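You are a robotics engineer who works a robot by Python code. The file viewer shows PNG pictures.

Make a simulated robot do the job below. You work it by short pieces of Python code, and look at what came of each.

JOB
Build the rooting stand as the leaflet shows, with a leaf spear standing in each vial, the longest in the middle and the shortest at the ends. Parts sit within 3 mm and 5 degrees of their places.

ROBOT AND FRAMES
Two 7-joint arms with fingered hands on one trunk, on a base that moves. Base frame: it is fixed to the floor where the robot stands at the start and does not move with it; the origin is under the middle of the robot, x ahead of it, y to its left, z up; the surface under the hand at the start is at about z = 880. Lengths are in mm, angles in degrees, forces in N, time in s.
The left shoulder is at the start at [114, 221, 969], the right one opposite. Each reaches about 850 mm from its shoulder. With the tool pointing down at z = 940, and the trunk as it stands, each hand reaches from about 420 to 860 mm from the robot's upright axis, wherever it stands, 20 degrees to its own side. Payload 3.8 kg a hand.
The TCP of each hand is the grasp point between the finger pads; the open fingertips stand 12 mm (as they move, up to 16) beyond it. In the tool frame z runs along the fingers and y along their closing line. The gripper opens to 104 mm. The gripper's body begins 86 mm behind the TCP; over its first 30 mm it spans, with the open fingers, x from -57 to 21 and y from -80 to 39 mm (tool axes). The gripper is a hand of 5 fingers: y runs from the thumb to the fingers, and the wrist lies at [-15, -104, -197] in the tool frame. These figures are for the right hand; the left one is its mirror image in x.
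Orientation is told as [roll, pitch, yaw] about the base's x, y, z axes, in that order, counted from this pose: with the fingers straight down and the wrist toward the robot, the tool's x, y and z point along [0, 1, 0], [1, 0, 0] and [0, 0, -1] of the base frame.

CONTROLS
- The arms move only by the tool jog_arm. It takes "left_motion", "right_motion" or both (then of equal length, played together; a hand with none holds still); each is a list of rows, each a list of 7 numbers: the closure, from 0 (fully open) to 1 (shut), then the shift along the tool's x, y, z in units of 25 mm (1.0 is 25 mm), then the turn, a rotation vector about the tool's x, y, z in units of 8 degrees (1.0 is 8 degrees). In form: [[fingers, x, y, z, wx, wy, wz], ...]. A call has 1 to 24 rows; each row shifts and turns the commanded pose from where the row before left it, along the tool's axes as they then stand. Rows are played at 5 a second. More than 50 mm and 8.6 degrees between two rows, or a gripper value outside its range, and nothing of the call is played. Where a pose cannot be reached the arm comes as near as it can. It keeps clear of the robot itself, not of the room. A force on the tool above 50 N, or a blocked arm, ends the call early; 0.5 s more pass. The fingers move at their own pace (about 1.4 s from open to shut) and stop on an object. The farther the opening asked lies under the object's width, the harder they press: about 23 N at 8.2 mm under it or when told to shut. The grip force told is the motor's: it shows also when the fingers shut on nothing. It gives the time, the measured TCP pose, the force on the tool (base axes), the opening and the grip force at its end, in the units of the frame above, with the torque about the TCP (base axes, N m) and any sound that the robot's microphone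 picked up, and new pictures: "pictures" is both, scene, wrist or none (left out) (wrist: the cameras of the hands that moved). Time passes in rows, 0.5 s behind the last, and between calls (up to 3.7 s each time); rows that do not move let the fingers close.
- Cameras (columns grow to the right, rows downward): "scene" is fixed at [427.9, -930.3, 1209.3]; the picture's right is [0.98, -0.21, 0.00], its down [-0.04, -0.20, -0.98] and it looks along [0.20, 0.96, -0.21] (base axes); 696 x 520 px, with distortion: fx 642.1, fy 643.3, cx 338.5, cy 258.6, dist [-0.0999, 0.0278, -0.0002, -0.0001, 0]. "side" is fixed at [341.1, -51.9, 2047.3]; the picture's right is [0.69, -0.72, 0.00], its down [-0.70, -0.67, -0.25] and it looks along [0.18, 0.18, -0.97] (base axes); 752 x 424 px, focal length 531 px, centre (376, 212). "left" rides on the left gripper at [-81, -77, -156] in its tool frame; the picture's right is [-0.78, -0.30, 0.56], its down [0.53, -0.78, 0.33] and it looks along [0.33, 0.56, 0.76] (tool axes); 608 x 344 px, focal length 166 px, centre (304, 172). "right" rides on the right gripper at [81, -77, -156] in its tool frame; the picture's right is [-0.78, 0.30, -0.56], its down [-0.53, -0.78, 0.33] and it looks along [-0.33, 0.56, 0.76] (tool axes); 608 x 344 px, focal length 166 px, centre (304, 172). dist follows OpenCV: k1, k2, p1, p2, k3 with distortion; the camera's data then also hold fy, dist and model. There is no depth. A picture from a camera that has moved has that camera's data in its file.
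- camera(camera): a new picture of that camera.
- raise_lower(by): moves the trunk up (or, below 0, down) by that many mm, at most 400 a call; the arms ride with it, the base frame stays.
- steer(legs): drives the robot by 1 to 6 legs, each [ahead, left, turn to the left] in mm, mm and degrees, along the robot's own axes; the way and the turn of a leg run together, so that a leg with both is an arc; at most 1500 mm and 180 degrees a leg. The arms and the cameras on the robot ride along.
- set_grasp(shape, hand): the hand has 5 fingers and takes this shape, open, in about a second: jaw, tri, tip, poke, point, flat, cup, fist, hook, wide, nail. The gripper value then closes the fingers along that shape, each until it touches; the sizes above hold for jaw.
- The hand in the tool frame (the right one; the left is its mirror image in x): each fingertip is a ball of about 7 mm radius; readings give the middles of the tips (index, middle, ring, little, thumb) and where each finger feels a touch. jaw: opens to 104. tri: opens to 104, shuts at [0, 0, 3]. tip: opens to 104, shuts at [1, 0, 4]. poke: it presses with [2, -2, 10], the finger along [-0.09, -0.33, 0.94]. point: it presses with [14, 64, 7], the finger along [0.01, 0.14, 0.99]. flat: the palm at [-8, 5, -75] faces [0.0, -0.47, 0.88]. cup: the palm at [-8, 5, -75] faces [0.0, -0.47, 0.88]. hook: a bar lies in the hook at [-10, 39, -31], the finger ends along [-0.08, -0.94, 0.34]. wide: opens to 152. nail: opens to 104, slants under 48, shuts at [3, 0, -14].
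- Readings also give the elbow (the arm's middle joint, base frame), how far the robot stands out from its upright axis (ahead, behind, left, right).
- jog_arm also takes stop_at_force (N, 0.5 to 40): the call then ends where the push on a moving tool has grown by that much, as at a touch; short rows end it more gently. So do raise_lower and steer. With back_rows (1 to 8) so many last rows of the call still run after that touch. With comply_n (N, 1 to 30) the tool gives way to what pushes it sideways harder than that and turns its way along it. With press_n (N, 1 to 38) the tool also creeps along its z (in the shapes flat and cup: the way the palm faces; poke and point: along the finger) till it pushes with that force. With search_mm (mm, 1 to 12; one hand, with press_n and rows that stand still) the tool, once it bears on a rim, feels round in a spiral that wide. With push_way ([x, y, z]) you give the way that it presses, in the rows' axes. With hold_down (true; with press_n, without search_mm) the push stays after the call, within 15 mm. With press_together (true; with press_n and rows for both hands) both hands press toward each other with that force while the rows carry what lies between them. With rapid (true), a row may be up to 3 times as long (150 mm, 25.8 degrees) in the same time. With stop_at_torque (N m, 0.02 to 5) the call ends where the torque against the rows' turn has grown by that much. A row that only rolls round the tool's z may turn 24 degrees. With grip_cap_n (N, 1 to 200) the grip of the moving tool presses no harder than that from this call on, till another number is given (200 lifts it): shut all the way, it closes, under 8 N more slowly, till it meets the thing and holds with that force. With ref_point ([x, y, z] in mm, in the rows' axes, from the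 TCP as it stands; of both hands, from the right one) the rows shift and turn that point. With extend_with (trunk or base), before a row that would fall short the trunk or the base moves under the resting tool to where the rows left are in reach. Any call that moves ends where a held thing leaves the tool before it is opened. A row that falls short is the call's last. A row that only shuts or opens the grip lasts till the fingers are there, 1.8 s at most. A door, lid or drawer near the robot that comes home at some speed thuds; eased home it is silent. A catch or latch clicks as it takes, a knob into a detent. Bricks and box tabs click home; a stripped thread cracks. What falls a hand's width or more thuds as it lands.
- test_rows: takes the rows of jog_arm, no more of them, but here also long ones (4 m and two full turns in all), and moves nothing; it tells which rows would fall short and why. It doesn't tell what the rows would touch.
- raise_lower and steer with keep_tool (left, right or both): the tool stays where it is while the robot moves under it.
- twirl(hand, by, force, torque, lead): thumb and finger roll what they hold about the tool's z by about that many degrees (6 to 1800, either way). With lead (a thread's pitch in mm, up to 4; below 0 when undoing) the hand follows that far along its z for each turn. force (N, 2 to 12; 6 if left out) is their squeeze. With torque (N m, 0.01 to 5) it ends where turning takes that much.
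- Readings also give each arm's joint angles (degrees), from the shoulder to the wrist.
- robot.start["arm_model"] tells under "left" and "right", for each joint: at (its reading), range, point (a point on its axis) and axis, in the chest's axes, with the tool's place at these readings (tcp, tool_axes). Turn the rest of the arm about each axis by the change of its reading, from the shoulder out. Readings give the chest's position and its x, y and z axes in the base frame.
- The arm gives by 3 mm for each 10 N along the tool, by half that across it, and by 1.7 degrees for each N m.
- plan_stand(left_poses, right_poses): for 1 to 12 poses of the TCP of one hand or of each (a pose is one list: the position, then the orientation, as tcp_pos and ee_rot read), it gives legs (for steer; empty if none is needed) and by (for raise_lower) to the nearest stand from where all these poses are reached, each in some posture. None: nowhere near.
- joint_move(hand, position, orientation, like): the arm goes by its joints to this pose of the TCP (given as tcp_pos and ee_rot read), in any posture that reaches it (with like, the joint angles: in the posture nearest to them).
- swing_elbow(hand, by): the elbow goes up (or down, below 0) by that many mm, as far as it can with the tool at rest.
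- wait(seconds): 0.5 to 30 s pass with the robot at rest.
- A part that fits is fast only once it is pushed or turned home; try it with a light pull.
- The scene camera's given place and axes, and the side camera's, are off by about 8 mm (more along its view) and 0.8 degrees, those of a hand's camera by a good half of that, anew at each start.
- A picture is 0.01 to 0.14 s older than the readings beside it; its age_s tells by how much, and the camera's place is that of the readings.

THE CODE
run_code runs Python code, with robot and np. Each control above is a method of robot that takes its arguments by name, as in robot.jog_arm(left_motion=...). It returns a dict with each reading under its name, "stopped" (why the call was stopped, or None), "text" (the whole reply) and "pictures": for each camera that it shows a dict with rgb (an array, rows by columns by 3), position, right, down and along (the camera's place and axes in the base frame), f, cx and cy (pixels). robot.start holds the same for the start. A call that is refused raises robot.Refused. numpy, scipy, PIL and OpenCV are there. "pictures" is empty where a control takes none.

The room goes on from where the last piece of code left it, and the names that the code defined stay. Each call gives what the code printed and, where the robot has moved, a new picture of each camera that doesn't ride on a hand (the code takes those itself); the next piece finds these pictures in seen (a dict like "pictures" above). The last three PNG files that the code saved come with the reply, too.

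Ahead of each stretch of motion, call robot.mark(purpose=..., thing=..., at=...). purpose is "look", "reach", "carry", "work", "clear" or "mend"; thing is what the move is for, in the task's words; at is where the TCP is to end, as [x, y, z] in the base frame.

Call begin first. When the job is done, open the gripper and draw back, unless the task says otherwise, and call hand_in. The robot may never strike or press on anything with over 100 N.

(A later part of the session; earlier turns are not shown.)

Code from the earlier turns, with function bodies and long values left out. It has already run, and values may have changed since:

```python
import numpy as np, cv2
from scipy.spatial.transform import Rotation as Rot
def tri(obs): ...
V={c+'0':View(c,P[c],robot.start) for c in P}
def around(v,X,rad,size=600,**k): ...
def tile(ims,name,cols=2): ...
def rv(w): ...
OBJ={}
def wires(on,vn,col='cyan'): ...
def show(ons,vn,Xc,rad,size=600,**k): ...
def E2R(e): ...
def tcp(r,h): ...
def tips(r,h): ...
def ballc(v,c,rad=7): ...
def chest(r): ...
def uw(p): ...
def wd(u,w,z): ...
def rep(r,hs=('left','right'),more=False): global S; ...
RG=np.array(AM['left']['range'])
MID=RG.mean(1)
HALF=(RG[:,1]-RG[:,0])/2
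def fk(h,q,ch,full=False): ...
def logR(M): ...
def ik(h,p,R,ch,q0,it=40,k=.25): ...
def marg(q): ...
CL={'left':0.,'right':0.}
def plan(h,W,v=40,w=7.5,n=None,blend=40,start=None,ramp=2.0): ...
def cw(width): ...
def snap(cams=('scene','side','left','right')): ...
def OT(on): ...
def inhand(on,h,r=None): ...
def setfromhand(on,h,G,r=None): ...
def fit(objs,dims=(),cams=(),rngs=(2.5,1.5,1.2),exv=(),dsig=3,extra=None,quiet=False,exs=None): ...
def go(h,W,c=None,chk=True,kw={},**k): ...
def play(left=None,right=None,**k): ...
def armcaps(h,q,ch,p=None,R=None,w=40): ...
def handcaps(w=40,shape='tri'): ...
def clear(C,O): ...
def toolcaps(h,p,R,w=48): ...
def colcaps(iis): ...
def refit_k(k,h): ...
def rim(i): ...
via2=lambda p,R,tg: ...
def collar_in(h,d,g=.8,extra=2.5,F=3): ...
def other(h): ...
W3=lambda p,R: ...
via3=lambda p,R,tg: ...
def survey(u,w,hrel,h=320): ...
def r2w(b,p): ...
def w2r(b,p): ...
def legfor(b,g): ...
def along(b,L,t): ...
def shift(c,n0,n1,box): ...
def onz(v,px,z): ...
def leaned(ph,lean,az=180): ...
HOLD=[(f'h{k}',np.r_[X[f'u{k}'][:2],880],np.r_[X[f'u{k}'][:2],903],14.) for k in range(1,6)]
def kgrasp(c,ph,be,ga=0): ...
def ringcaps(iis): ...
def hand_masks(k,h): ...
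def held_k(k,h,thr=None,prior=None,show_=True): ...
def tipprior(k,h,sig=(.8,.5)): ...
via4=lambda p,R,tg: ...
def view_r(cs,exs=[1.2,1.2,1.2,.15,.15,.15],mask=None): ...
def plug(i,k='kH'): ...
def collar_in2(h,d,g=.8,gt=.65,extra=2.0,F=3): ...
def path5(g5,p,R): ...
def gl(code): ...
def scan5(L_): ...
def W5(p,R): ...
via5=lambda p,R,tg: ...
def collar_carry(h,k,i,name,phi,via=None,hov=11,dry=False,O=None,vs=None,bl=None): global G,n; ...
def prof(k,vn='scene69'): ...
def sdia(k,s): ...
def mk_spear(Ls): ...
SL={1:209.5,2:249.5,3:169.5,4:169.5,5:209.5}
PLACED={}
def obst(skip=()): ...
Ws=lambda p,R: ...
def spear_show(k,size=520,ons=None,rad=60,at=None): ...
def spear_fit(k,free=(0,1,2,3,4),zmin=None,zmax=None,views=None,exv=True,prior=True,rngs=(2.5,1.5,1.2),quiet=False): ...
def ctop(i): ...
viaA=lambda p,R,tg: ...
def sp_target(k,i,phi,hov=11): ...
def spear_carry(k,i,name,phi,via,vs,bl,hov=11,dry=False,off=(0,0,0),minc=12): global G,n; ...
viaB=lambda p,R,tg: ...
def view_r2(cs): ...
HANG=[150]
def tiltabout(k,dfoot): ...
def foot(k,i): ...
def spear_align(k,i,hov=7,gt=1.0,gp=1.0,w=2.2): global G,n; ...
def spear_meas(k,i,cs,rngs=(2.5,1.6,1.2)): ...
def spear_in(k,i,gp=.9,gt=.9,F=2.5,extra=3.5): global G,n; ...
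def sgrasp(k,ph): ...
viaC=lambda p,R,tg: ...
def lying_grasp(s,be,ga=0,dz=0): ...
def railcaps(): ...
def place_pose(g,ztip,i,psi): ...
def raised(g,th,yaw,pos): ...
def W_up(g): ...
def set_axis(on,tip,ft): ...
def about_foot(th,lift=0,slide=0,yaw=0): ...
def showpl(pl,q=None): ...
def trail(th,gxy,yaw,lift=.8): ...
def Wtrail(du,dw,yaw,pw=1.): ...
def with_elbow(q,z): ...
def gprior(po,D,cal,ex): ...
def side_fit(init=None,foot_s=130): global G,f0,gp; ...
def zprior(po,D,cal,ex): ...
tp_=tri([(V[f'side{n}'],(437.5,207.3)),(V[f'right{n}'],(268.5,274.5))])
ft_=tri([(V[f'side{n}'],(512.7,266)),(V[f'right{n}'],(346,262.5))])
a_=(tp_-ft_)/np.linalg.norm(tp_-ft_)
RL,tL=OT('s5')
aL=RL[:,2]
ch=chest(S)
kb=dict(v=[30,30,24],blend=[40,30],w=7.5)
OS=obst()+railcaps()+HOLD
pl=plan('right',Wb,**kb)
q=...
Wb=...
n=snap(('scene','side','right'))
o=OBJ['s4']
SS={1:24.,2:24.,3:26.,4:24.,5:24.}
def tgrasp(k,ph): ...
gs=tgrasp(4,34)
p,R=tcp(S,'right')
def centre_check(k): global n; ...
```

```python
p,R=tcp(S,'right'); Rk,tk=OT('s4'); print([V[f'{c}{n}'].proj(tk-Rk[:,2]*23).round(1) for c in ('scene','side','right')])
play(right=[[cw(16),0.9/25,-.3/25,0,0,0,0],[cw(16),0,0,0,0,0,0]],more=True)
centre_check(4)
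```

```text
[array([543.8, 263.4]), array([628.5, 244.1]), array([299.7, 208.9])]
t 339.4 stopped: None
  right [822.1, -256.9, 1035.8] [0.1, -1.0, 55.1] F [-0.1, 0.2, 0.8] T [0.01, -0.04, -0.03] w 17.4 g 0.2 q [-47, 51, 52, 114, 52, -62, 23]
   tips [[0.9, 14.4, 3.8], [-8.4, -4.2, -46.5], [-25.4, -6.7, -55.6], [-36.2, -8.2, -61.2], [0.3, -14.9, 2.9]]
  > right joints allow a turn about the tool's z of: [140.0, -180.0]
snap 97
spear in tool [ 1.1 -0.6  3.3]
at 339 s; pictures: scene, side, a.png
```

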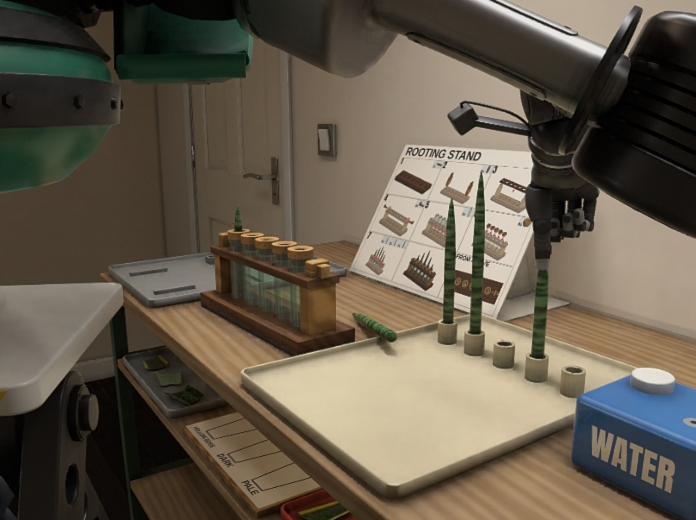

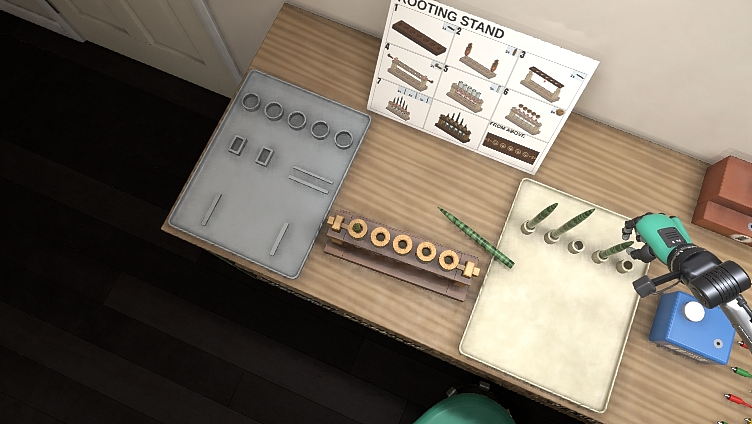

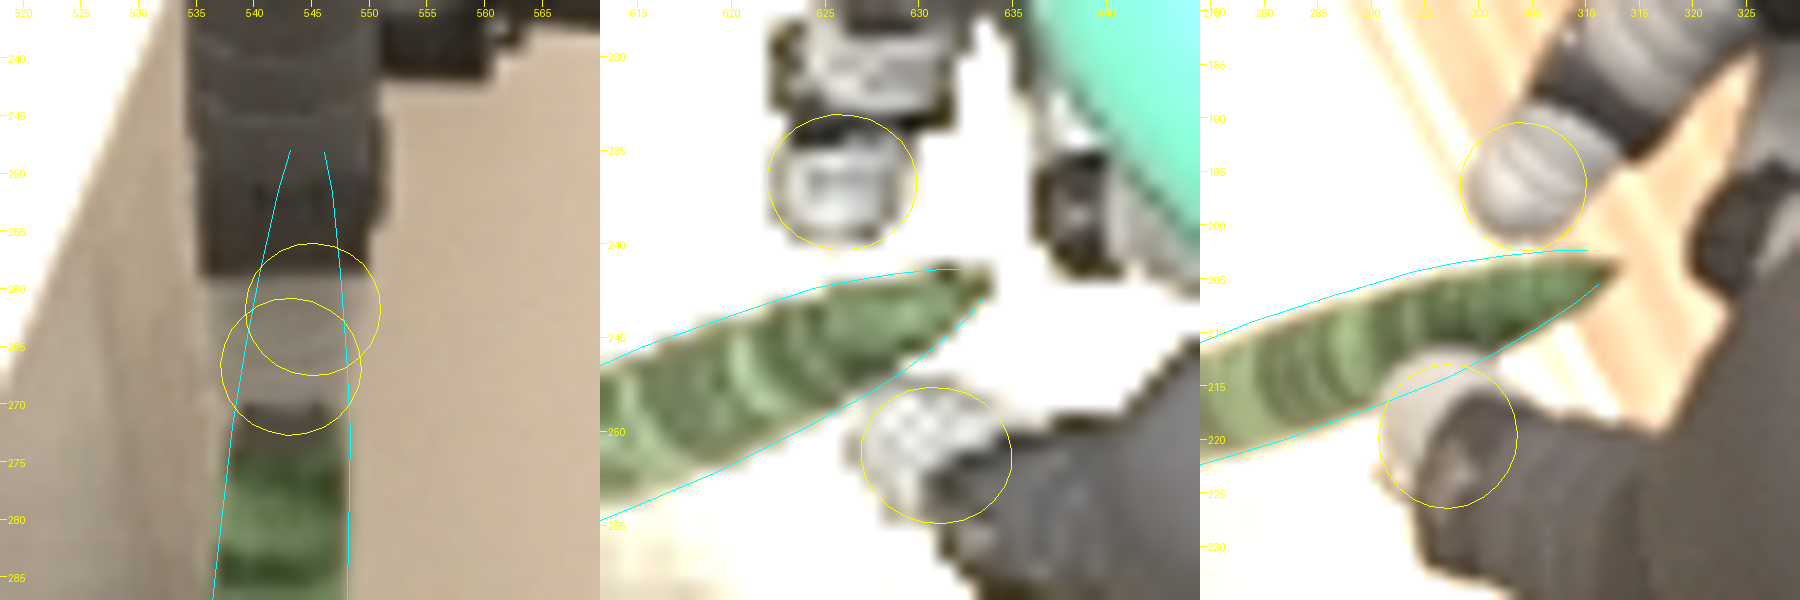

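```python
play(right=[[1.0,0,0,0,0,0,0]],more=True,grip_cap_n=5)
G=inhand('s4','right'); p,R=tcp(S,'right')
robot.mark(purpose='carry',thing='short leaf spear for the right end',at=(ctop(5)+[0,0,21]).tolist())
if S['right_finger_force']>3:
    go('right',[(p+[0,0,12],R)],c=1.0,v=6,ramp=1,kw=dict(more=True))
    rep(robot.wait(seconds=2.5),hs=('right',),more=True)
setfromhand('s4','right',G); centre_check(4)
```

```text
t 340.6 stopped: None
  right [822.2, -256.9, 1035.8] [0.1, -1.0, 55.1] F [-0.5, 0.0, 2.0] T [0.01, 0.01, -0.01] w 6.0 g 3.3 q [-47, 51, 52, 114, 52, -62, 23]
   tips [[1.3, 9.0, 3.9], [-9.0, -3.7, -50.2], [-25.2, -6.9, -57.6], [-37.2, -8.0, -63.6], [-0.4, -11.2, 3.2]]
  > left_mean force: [0.16, 0.0, 0.23]
  > right_mean force: [0.02, -0.27, 0.21]
  > right_touch: [[1.6, 3.5, 4.0], -, -, -, [2.0, -5.1, 3.4]]
  > right joints allow a turn about the tool's z of: [140.0, -180.0]
t 341.9 stopped: None
  right [823.0, -258.2, 1048.2] [0.1, -1.0, 55.3] F [-0.6, 0.3, -0.7] T [0.01, -0.04, -0.01] w 6.6 g 3.6 q [-47, 52, 53, 114, 53, -64, 23]
   tips [[1.3, 9.0, 3.9], [-8.6, -2.9, -53.6], [-24.8, -5.7, -60.8], [-35.5, -6.3, -66.9], [-0.2, -10.3, 3.5]]
  > right_touch: [[2.6, 4.7, 3.2], -, -, -, [2.6, -4.2, 3.2]]
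  > right joints allow a turn about the tool's z of: [110.0, -180.0]
t 344.4 stopped: None
  right [823.0, -258.3, 1048.0] [0.1, -1.0, 55.1] F [-0.1, -0.1, -0.4] T [-0.01, 0.02, 0.03] w 4.2 g 5.0 q [-47, 52, 53, 114, 53, -64, 23]
   tips [[1.3, 9.0, 3.9], [-7.9, -3.1, -56.1], [-25.4, -5.2, -64.4], [-35.8, -6.4, -68.4], [0.7, -10.2, 3.1]]
  > left_mean force: [0.02, -0.08, 0.1]
  > right_mean force: [-0.04, -0.04, -0.3]
  > right_touch: [[3.5, 4.4, 4.2], -, -, -, [2.9, -3.8, 2.9]]
snap 98
spear in tool [ 1.2 -0.7  3.3]
at 344 s; pictures: scene, side, a.png
```

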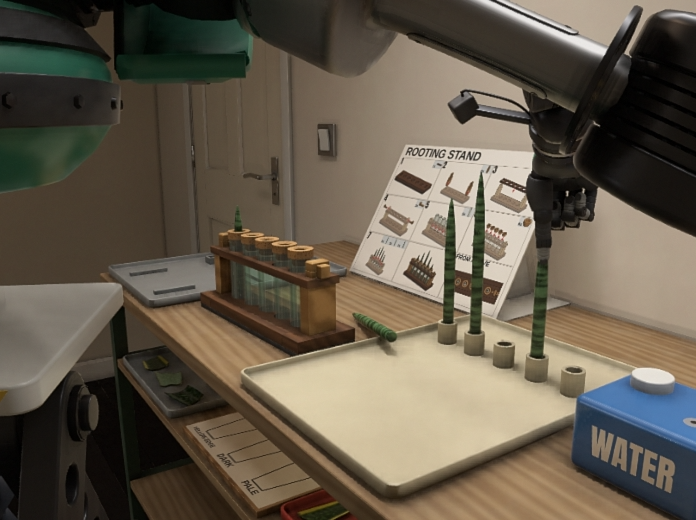

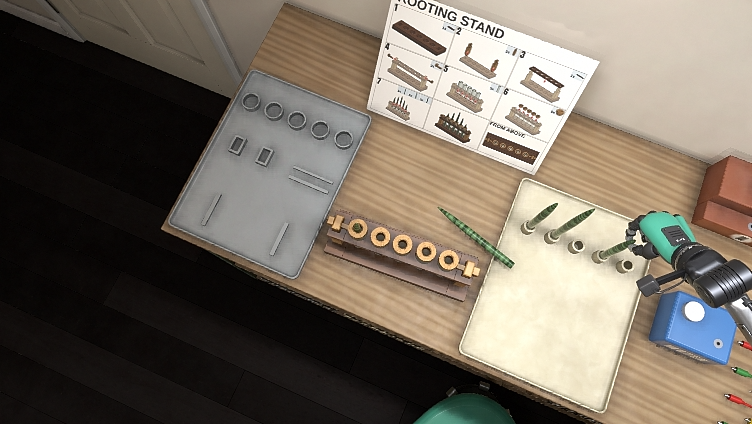

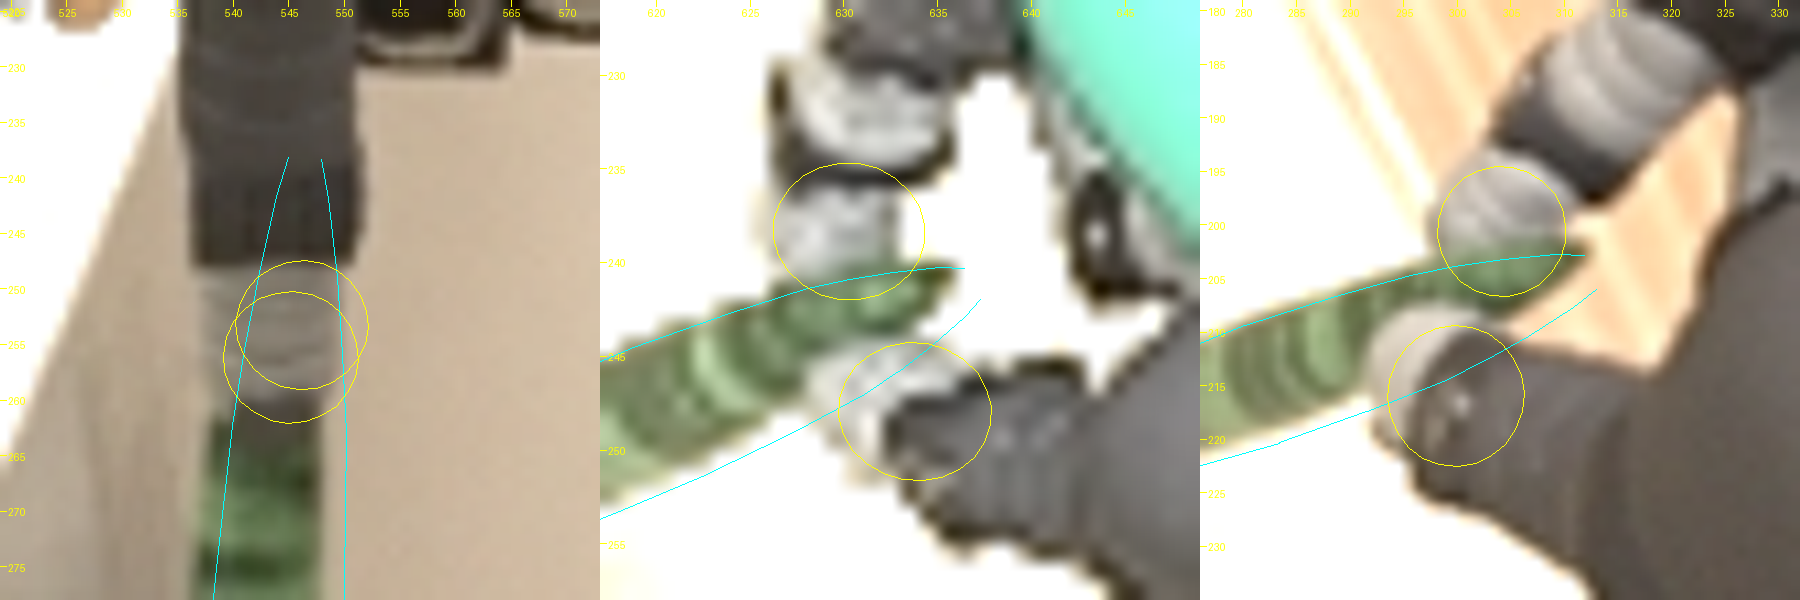

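```python
rep(robot.wait(seconds=3),hs=('right',),more=True)
centre_check(4)
print(shift('right',98,n,(303,198,316,208)),shift('right',98,n,(280,205,290,222)))
```

```text
t 347.4 stopped: None
  right [823.0, -258.3, 1048.0] [0.1, -1.0, 55.1] F [-0.5, 0.1, -0.6] T [-0.01, -0.02, 0.03] w 4.2 g 4.7 q [-47, 52, 53, 114, 53, -64, 23]
   tips [[1.3, 9.0, 3.9], [-7.9, -3.1, -56.1], [-25.4, -5.2, -64.4], [-35.8, -6.4, -68.4], [0.7, -10.2, 3.1]]
  > left_mean force: [0.12, -0.26, -0.06]
  > right_mean force: [0.01, 0.05, -0.33]
  > right_touch: [[3.4, 3.3, 4.0], -, -, -, [3.2, -4.5, 2.8]]
snap 99
spear in tool [ 1.2 -0.7  3.3]
(array([-0.01, -0.03], dtype=float32), 1.0) (array([0.  , 0.01], dtype=float32), 1.0)
at 347 s; pictures: scene, side, a.png
```

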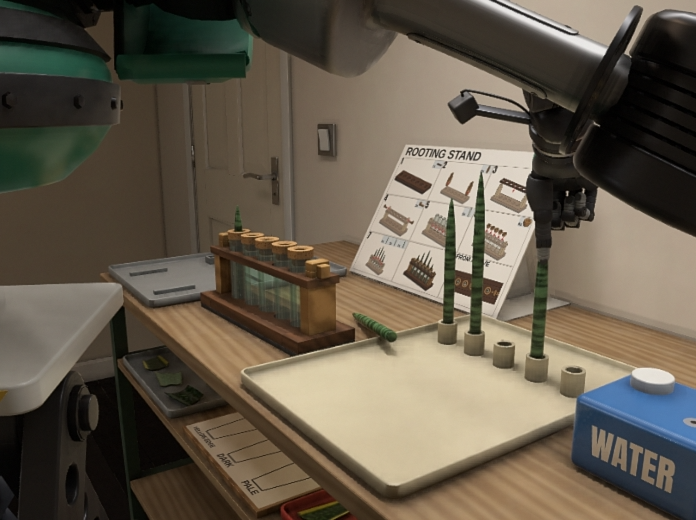

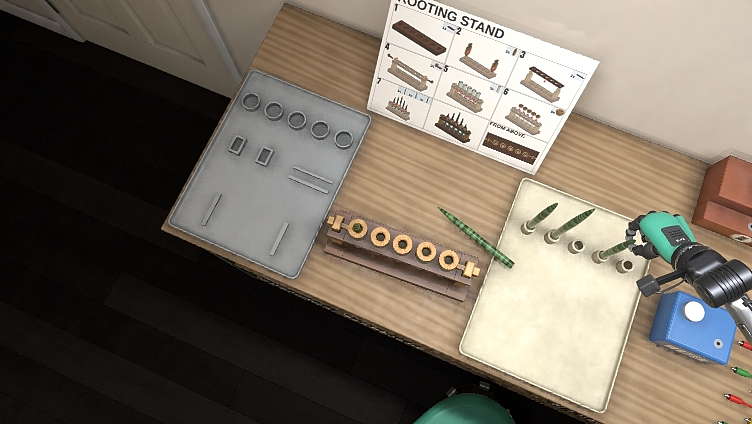

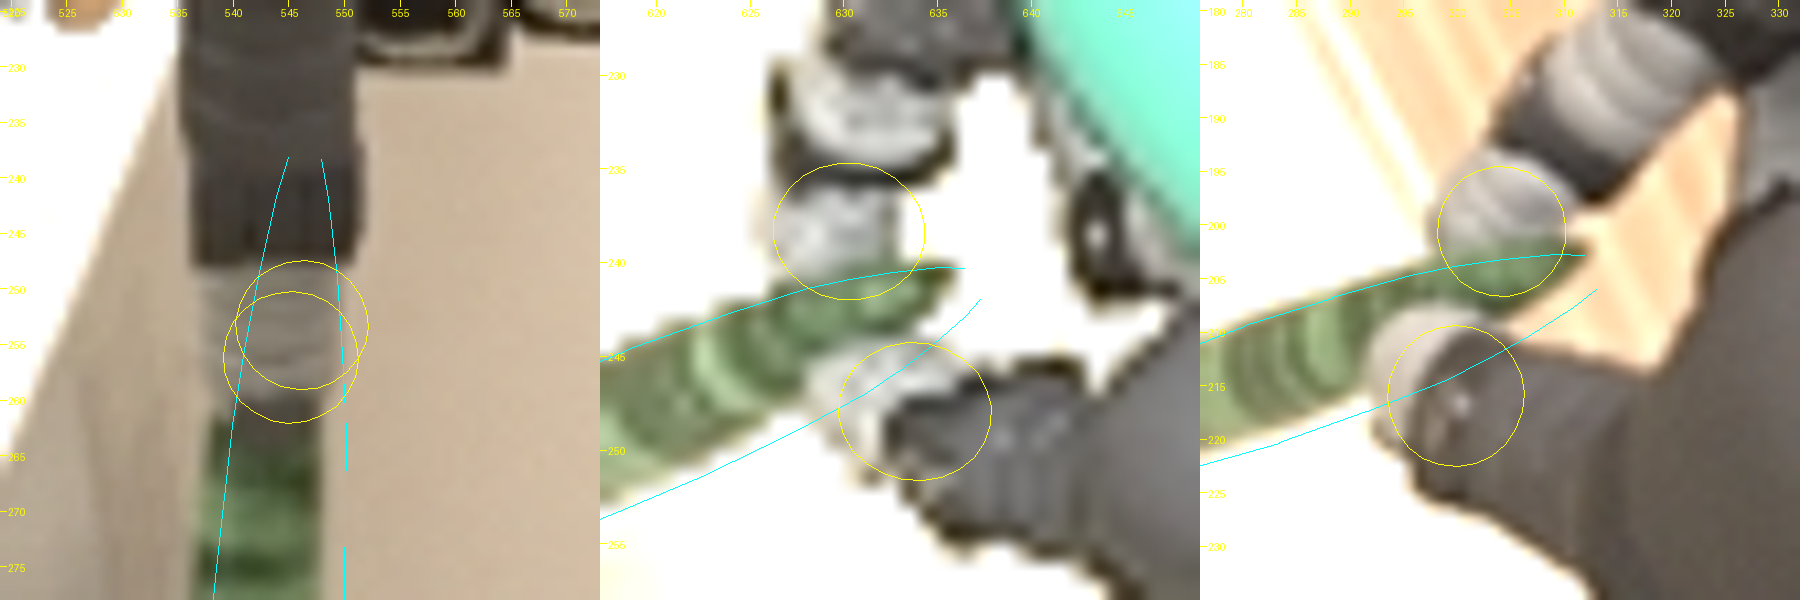

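```python
p,R=tcp(S,'right'); OBJ['s4']['pose']=np.r_[p+R@[3.0,-.2,3.4]+[0,0,24],0,0,0]
viaD=lambda p,R,tg:[(p+[0,0,38],R),(p+wd(-55,45,70),R),(np.r_[tg[0][:2]+wd(45,-95,0)[:2],tg[0][2]+14],tg[1])]
kD=dict(vs=[14,24,30,24,8],bl=[14,45,40,7])
if spear_carry(4,5,'short leaf spear for the right end',32,viaD,hov=9,**kD):
    print(uw(S['right_elbow']))
    tile([show(['s4','c5'],f'{c}{n}',ctop(5)+[0,0,75],110,600,gain=1.4) for c in ('scene','side','right')],'a.png',cols=3)
```

```text
target [ 562.27  -30.97 1177.22] [ 0.1 -1.  53. ]
t 351.8 stopped: None
  right [563.3, -29.9, 1177.3] [-0.2, -0.8, 53.3] F [-0.4, -0.1, -0.2] T [-0.03, 0.01, 0.02] w 4.0 g 4.8 q [-51, 124, 50, 108, 70, -71, 84]
   tips [[1.3, 9.0, 3.9], [-7.6, -2.5, -56.9], [-25.4, -5.2, -64.4], [-35.8, -6.4, -68.4], [0.5, -9.2, 3.4]]
  > right_touch: [[3.3, 4.5, 3.6], -, -, -, [3.4, -3.9, 3.0]]
  > right joints allow a turn about the tool's z of: [70.0, -150.0]
snap 100
[ 494.19 -617.62 1427.3 ]
at 352 s; pictures: scene, side, a.png
```

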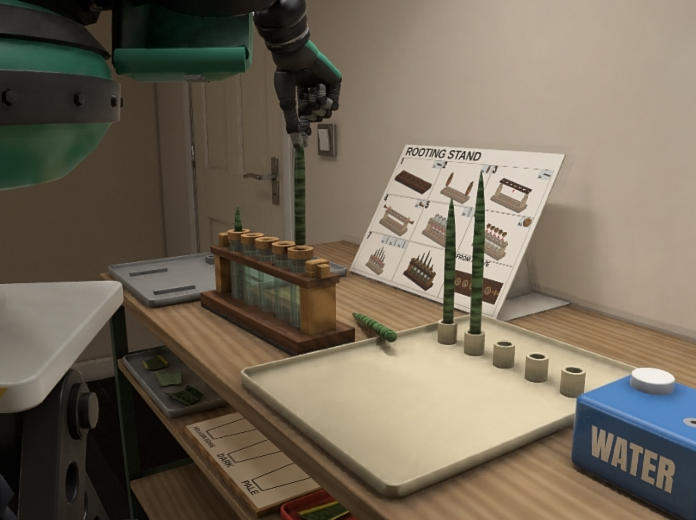

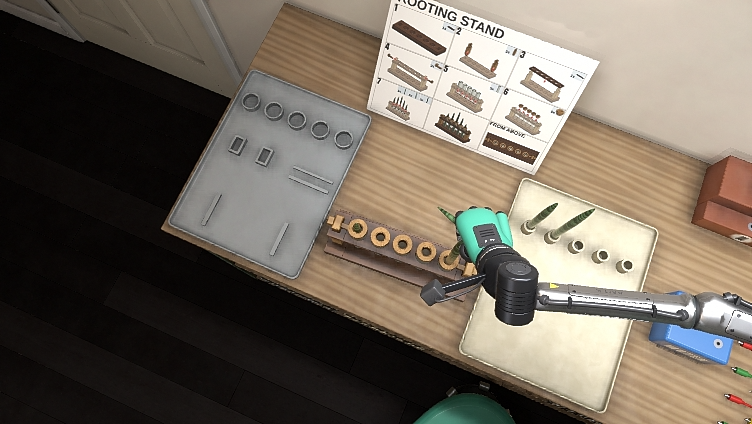

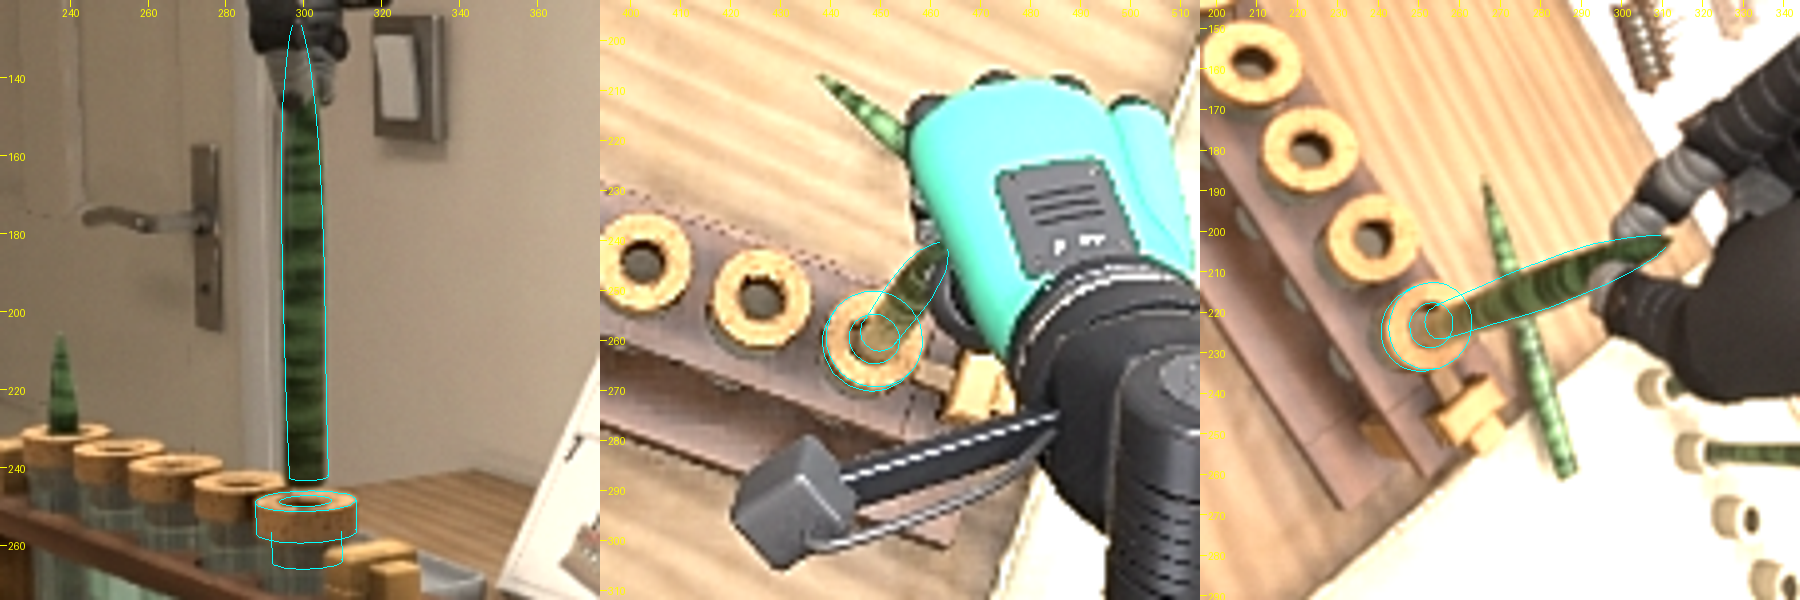

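```python
import inspect
def spear_meas(k,i,cs,rngs=(2.5,1.6,1.2)):
    HANG[0]=SL[k]-SS[k]+8; view_r2(cs)
    o=OBJ[f's{k}']; Ls=SL[k]
    spear_fit2(k,views=[f'scene{n}',f'right{n}'],rngs=rngs); d=foot(k,i)
    c_=ctop(i)+[0,0,(SL[k]-SS[k])/2]
    tile([show([f's{k}',f'c{i}'],f'scene{n}',c_,(SL[k]-SS[k])*.7,650,gain=1.6),show([f's{k}',f'c{i}'],f'right{n}',c_,75,650,gain=1.3)],'a.png'); return d
src=inspect.getsource(spear_fit).replace('def spear_fit(','def spear_fit2(').replace('exv=True','exv=False')
src=src.replace("return np.r_[(r[0]-r[1])/1.5,((r[0]+r[1])/2-r[2])/1.5,((tk-p_)@R_[:,2]-z_in)/1.5]",
 "m_=(q[0]+q[2])/2; return np.r_[m_[0]/1.5,m_[1]/1.5,((tk-p_)@R_[:,2]-z_in)/1.5]")
exec(src)
print(SS, n, tips(S,'right'))
d=spear_meas(4,5,[2,3,4])
```

```text
{1: 24.0, 2: 24.0, 3: 26.0, 4: 24.0, 5: 24.0} 100 [[ 567.68  -21.87 1173.52]
 [ 567.27  -36.96 1234.19]
 [ 579.84  -49.84 1241.71]
 [ 587.42  -57.05 1245.73]
 [ 557.44  -36.95 1173.77]]
right100 [ 0.07 -0.01  0.87 -0.08  0.01  0.07]
top_/right100:24,0.19 b_/right100:24,0.08 c2_/right100:24,0.17 c3_/right100:24,0.17 c4_/right100:23,0.18
s4 [ 562.43  -28.12 1196.08   -1.41    1.06   -1.8 ] sd [0.48 0.49 0.54 0.27 0.24]
s4/scene100:45,0.07 s4/right100:40,0.25
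tip [ 562.43  -28.12 1196.08] foot [ 559.17  -32.2  1026.66] axis [1.1  1.38] tips rel [[5.5, 7.0, -22.3], [4.4, -9.6, 38.0], [-4.3, -8.4, -22.6]]
foot vs collar [-0.6 -2.9  7.3] axis [1.1 1.4]
at 352 s; pictures: a.png
```

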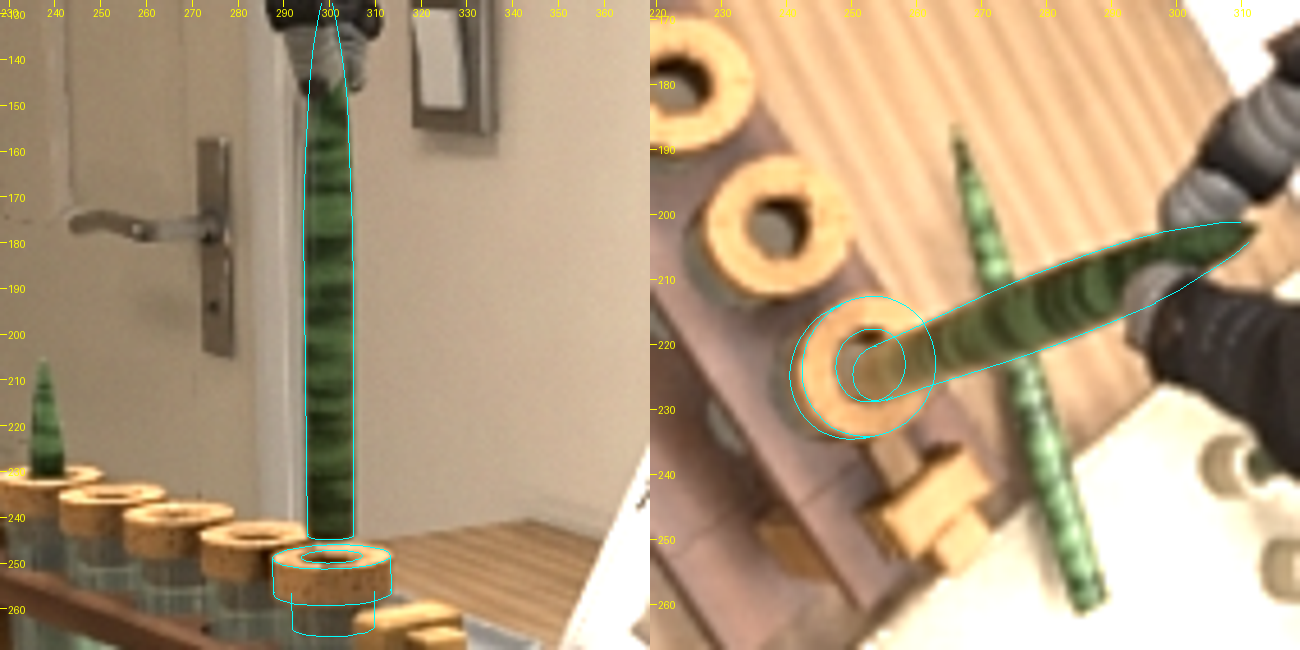

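```python
Rk,tk=OT('s4'); f_=tk-Rk[:,2]*SL[4]
tile([show(['s4','c5'],f'right{n}',f_,32,650,gain=1.3),around(V[f'right{n}'],f_,32,650,gain=1.3),show(['s4','c5'],f'side{n}',f_,60,650,gain=1.3),show(['s4','c5'],f'scene{n}',f_,35,650,gain=1.5)],'a.png',cols=2)
print(inhand('s4','right'), G)
```

```text
(array([[-0.82,  0.57, -0.  ],
       [ 0.57,  0.82,  0.04],
       [ 0.03,  0.03, -1.  ]]), array([  1.69,   1.17, -18.77])) (array([[-0.82,  0.57,  0.  ],
       [ 0.57,  0.82,  0.02],
       [ 0.01,  0.02, -1.  ]]), array([  3.04,   0.22, -20.6 ]))
at 352 s; pictures: a.png
```

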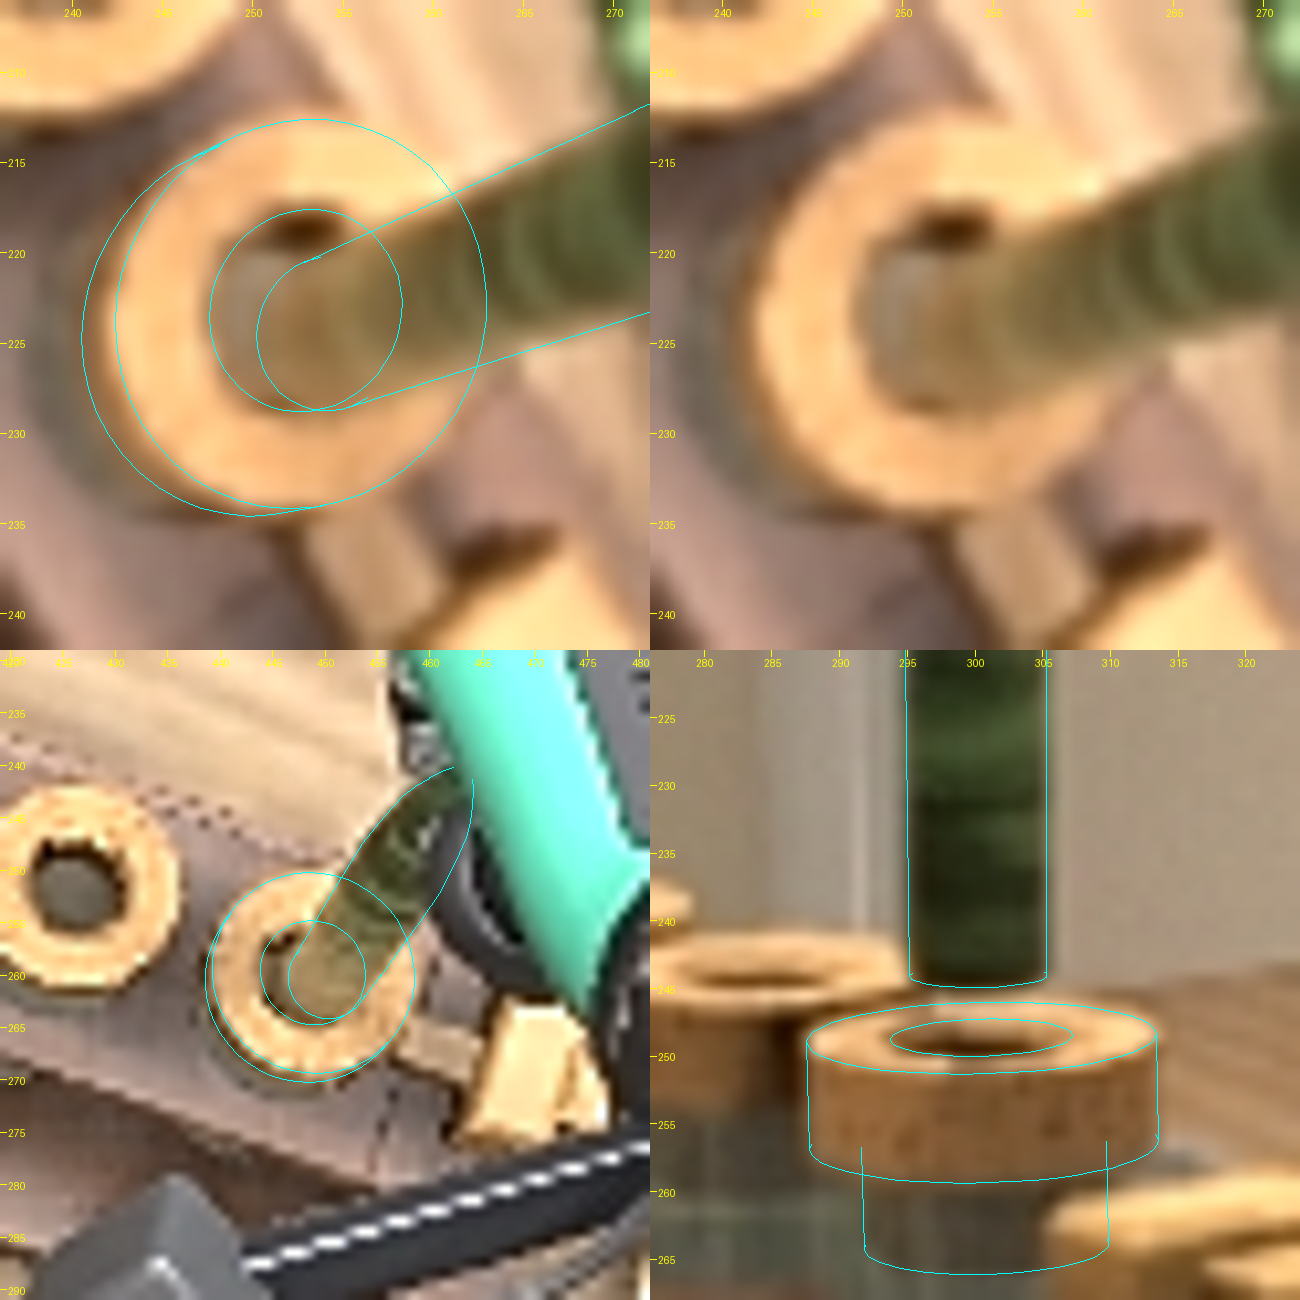

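```python
spear_in(4,5)
```

```text
shift [-2.05 -0.63 -2.27] rim at tcp z 1170.0 floor at 1042.2
t 358.7 stopped: stopped in row 18 (right hand): the force on the tool changed by as much as was asked; the commanded pose now lies on the row's line, as far along as the tool got
  right [560.5, -30.3, 1042.0] [0.0, -2.5, 53.0] F [-0.4, 1.3, -0.3] T [0.02, 0.0, 0.01] w 4.9 g 5.1 q [-60, 133, 36, 107, 55, -57, 105]
   tips [[0.8, 7.9, 4.6], [-7.6, -2.5, -56.9], [-25.4, -5.2, -64.4], [-35.8, -6.4, -68.4], [2.3, -9.2, 3.0]]
  > right_touch: [[2.8, 4.7, 3.9], -, -, -, [4.3, -2.9, 3.5]]
  > right joints allow a turn about the tool's z of: [40.0, -50.0]
  > stopped in row 18 (right hand): the force on the tool changed by as much as was asked; the commanded pose now lies on the row's line, as far along as the tool got
snap 101
foot z by hand [558.63 -28.7  891.31]
at 359 s; pictures: scene, side, a.png
```

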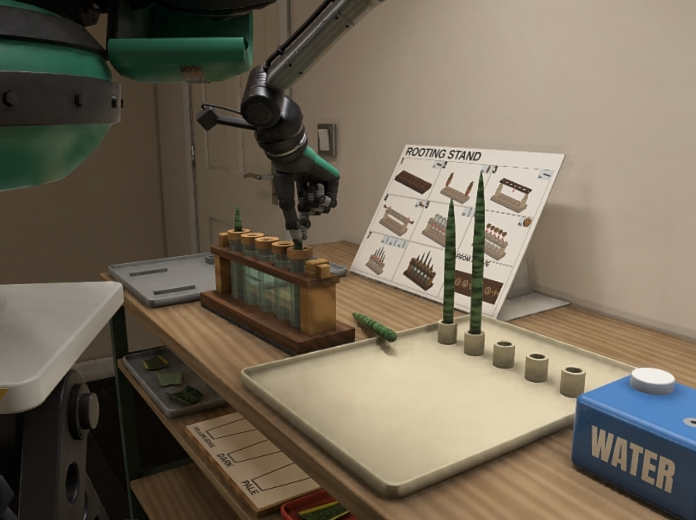

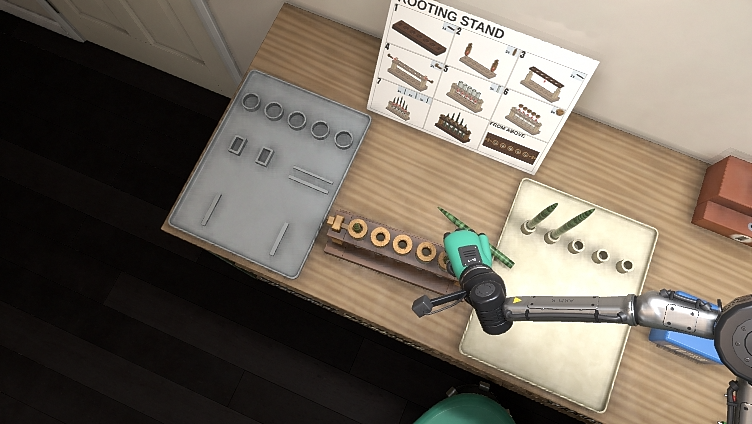

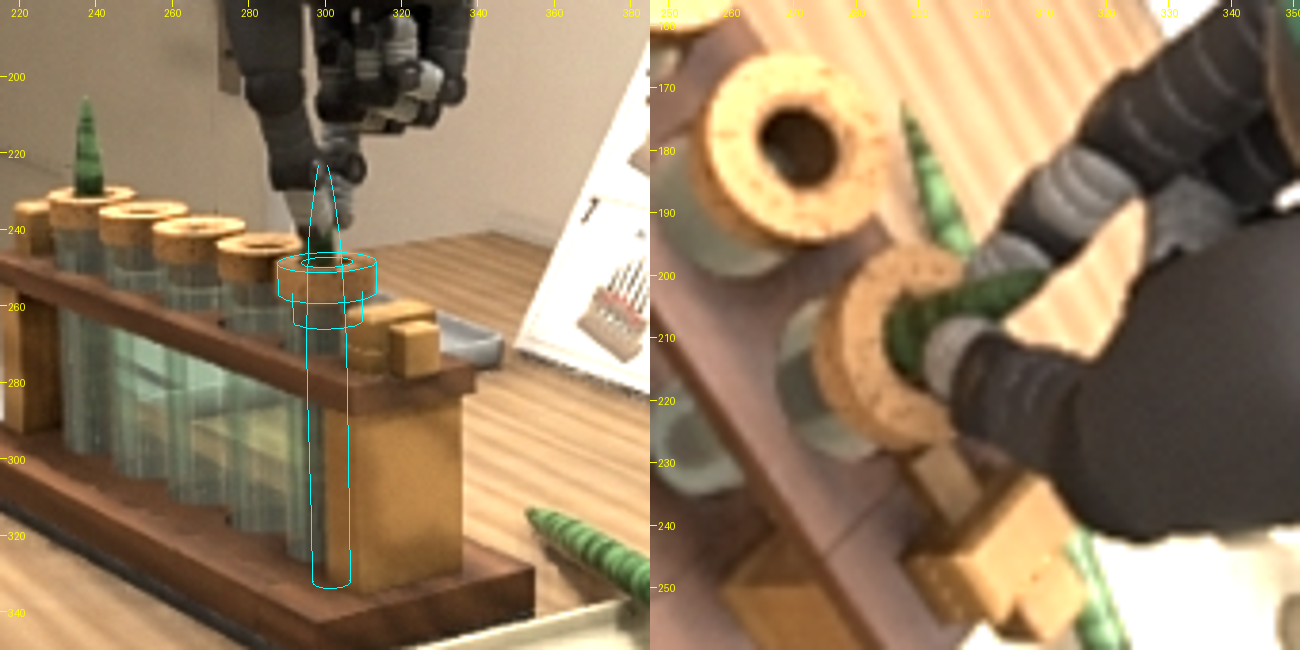

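```python
print(RG.T, chest(S), uw(np.array(S['right_elbow'])) if 'right_elbow' in S else None)
c_=tL-aL*105
tile([show(['s5'],'right100',c_,125,650,gain=1.1),show(['s5'],'side100',c_,125,650,gain=1.1),show(['s5'],'scene101',c_,60,650,gain=1.3),show(['s5'],'side101',c_,125,650,gain=1.1)],'a.png',cols=2)
for s in (24,42,60,75,85,95,110,140,209.5): print(s,np.round(uw(tL-aL*s),1))
```

```text
[[ -66.  -23. -147.    2. -164. -115. -172.]
 [ 170.  147.  147.  144.  164.  115.  172.]] (array([ 214.4, -545.1, 1328. ]), array([[ 0.11, -0.99,  0.  ],
       [ 0.99,  0.11,  0.01],
       [-0.01,  0.  ,  1.  ]])) [ 489.63 -570.35 1416.2 ]
24 [ 634.4 -190.8  888.2]
42 [ 628.7 -207.7  890.7]
60 [ 623.  -224.6  893.1]
75 [ 618.3 -238.7  895.1]
85 [ 615.1 -248.1  896.5]
95 [ 611.9 -257.5  897.8]
110 [ 607.2 -271.6  899.9]
140 [ 597.6 -299.7  903.9]
209.5 [ 575.6 -365.   913.3]
at 359 s; pictures: a.png
```

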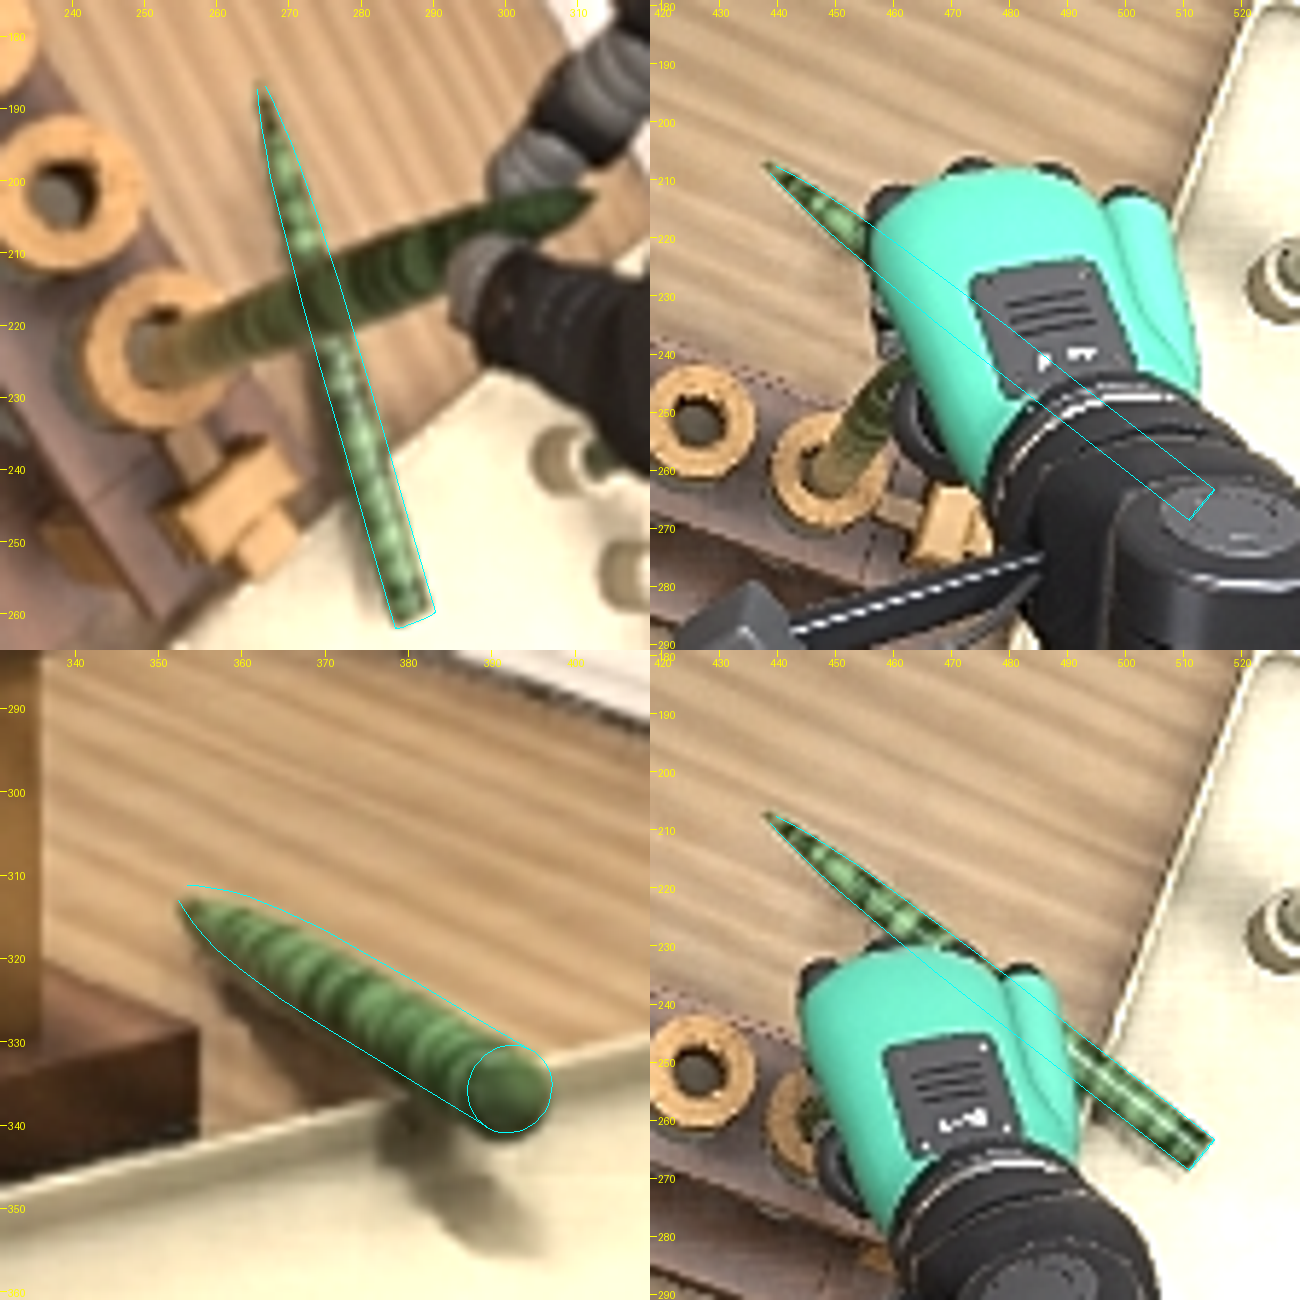

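```python
for c in handcaps(30): print(c)
PLACED[5]=4
OS=obst()+railcaps()+HOLD
print(sorted(set(o[0] for o in OS)))
ch=chest(S)
rng_=np.random.default_rng(0)
def bestik(p,R,tries=8,q0s=()):
    out=[]
    for q0 in list(q0s)+[MID+HALF*rng_.uniform(-.6,.6,7) for _ in range(tries)]:
        q,e=ik('right',p,R,ch,q0,it=60)
        if e<.5: out.append((marg(q),q))
    return sorted(out,key=lambda x:-x[0])
qn=np.array(S['right_joint angles'])
for s in (85,):
  for be in (0,10,20,30,40):
    for ga in (0,10,20,30):
        g=lying_grasp(s,be,ga); b=bestik(*g,tries=2,q0s=[qn,[20,60,-30,90,0,-40,0]])
        if not b: print(s,be,ga,'no'); continue
        q=b[0][1]; print(s,be,ga,np.round(q),round(b[0][0]),clear(armcaps('right',q,ch,*g,w=34),OS))
```

```text
('wrist', array([ -15.,  -86., -173.]), array([ -15. ,  -66.8, -147.4]), 36)
('palm', array([  -4.8,  -52. , -124. ]), array([  2.,   8., -91.]), 20)
('palm', array([ -15.6,  -52. , -124. ]), array([-16.,   8., -91.]), 20)
('palm', array([ -27.6,  -52. , -124. ]), array([-36.,   8., -91.]), 20)
('fing', array([  8.6,  18. , -84. ]), array([  8.6,  36.1, -40. ]), 10)
('fing', array([  8.6,  36.1, -40. ]), array([  8.6,  28. , -12. ]), 9)
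('tip', array([  8.6,  28. , -12. ]), array([ 8.6, 22. ,  4. ]), 8)
('fing', array([ -8.6,  18. , -84. ]), array([ -8.6,  36.1, -40. ]), 10)
('fing', array([ -8.6,  36.1, -40. ]), array([ -8.6,  28. , -12. ]), 9)
('tip', array([ -8.6,  28. , -12. ]), array([-8.6, 22. ,  4. ]), 8)
('curl', array([-25.,  18., -82.]), array([-25.,  20., -40.]), 10)
('curl', array([-25.,  20., -40.]), array([-25.,  -6., -42.]), 9)
('curl', array([-41.,  18., -82.]), array([-41.,  20., -40.]), 10)
('curl', array([-41.,  20., -40.]), array([-41.,  -6., -42.]), 9)
('thumb', array([  4., -36., -92.]), array([  2. , -33.2, -60. ]), 18)
('thumb', array([  2. , -33.2, -55. ]), array([  0., -28., -16.]), 12)
('tip', array([  0., -28., -16.]), array([  0., -22.,   3.]), 9)
('cam', array([  84.,  -82., -163.]), array([  85.,  -84., -166.]), 22)
('brk', array([  84.,  -84., -166.]), array([  10.,  -70., -152.]), 14)
['base', 'c1', 'c2', 'c3', 'c4', 'c5', 'h1', 'h2', 'h3', 'h4', 'h5', 'jug', 'leaf', 'p1', 'p5', 'rail', 't1', 't2', 'ten-1', 'ten1']
85 0 0 [ 33.   9.  -1.  61. -28. -86.  78.] 29 (np.float64(-18.4), 'wrist', 'p5')
85 0 10 [ 36.  12.   1.  60. -17. -88.  74.] 27 (np.float64(2.8), 'j6', 'p5')
85 0 20 [ 39.  15.   1.  55.  -5. -89.  71.] 26 (np.float64(23.5), 'tip', 'base')
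85 0 30 [ 43.  19.   1.  46.   6. -88.  68.] 27 (np.float64(26.0), 'tip', 'base')
85 10 0 [ 43.   8.  -3.  46. -30. -89.  76.] 26 (np.float64(-4.1), 'wrist', 'p5')
85 10 10 [  75.   31. -106.   43.   71.  -76.   98.] 39 (np.float64(10.2), 'j6', 'p5')
85 10 20 [ 51.  14.  -3.  36.  -8. -89.  67.] 26 (np.float64(23.6), 'tip', 'base')
85 10 30 [ 63.  17.  -4.  14.   1. -81.  62.] 12 (np.float64(26.0), 'tip', 'base')
85 20 0 no
85 20 10 no
85 20 20 no
85 20 30 no
85 30 0 no
85 30 10 no
85 30 20 no
85 30 30 no
85 40 0 no
85 40 10 no
85 40 20 no
85 40 30 no
at 359 s; pictures: none, as the robot has not moved
```

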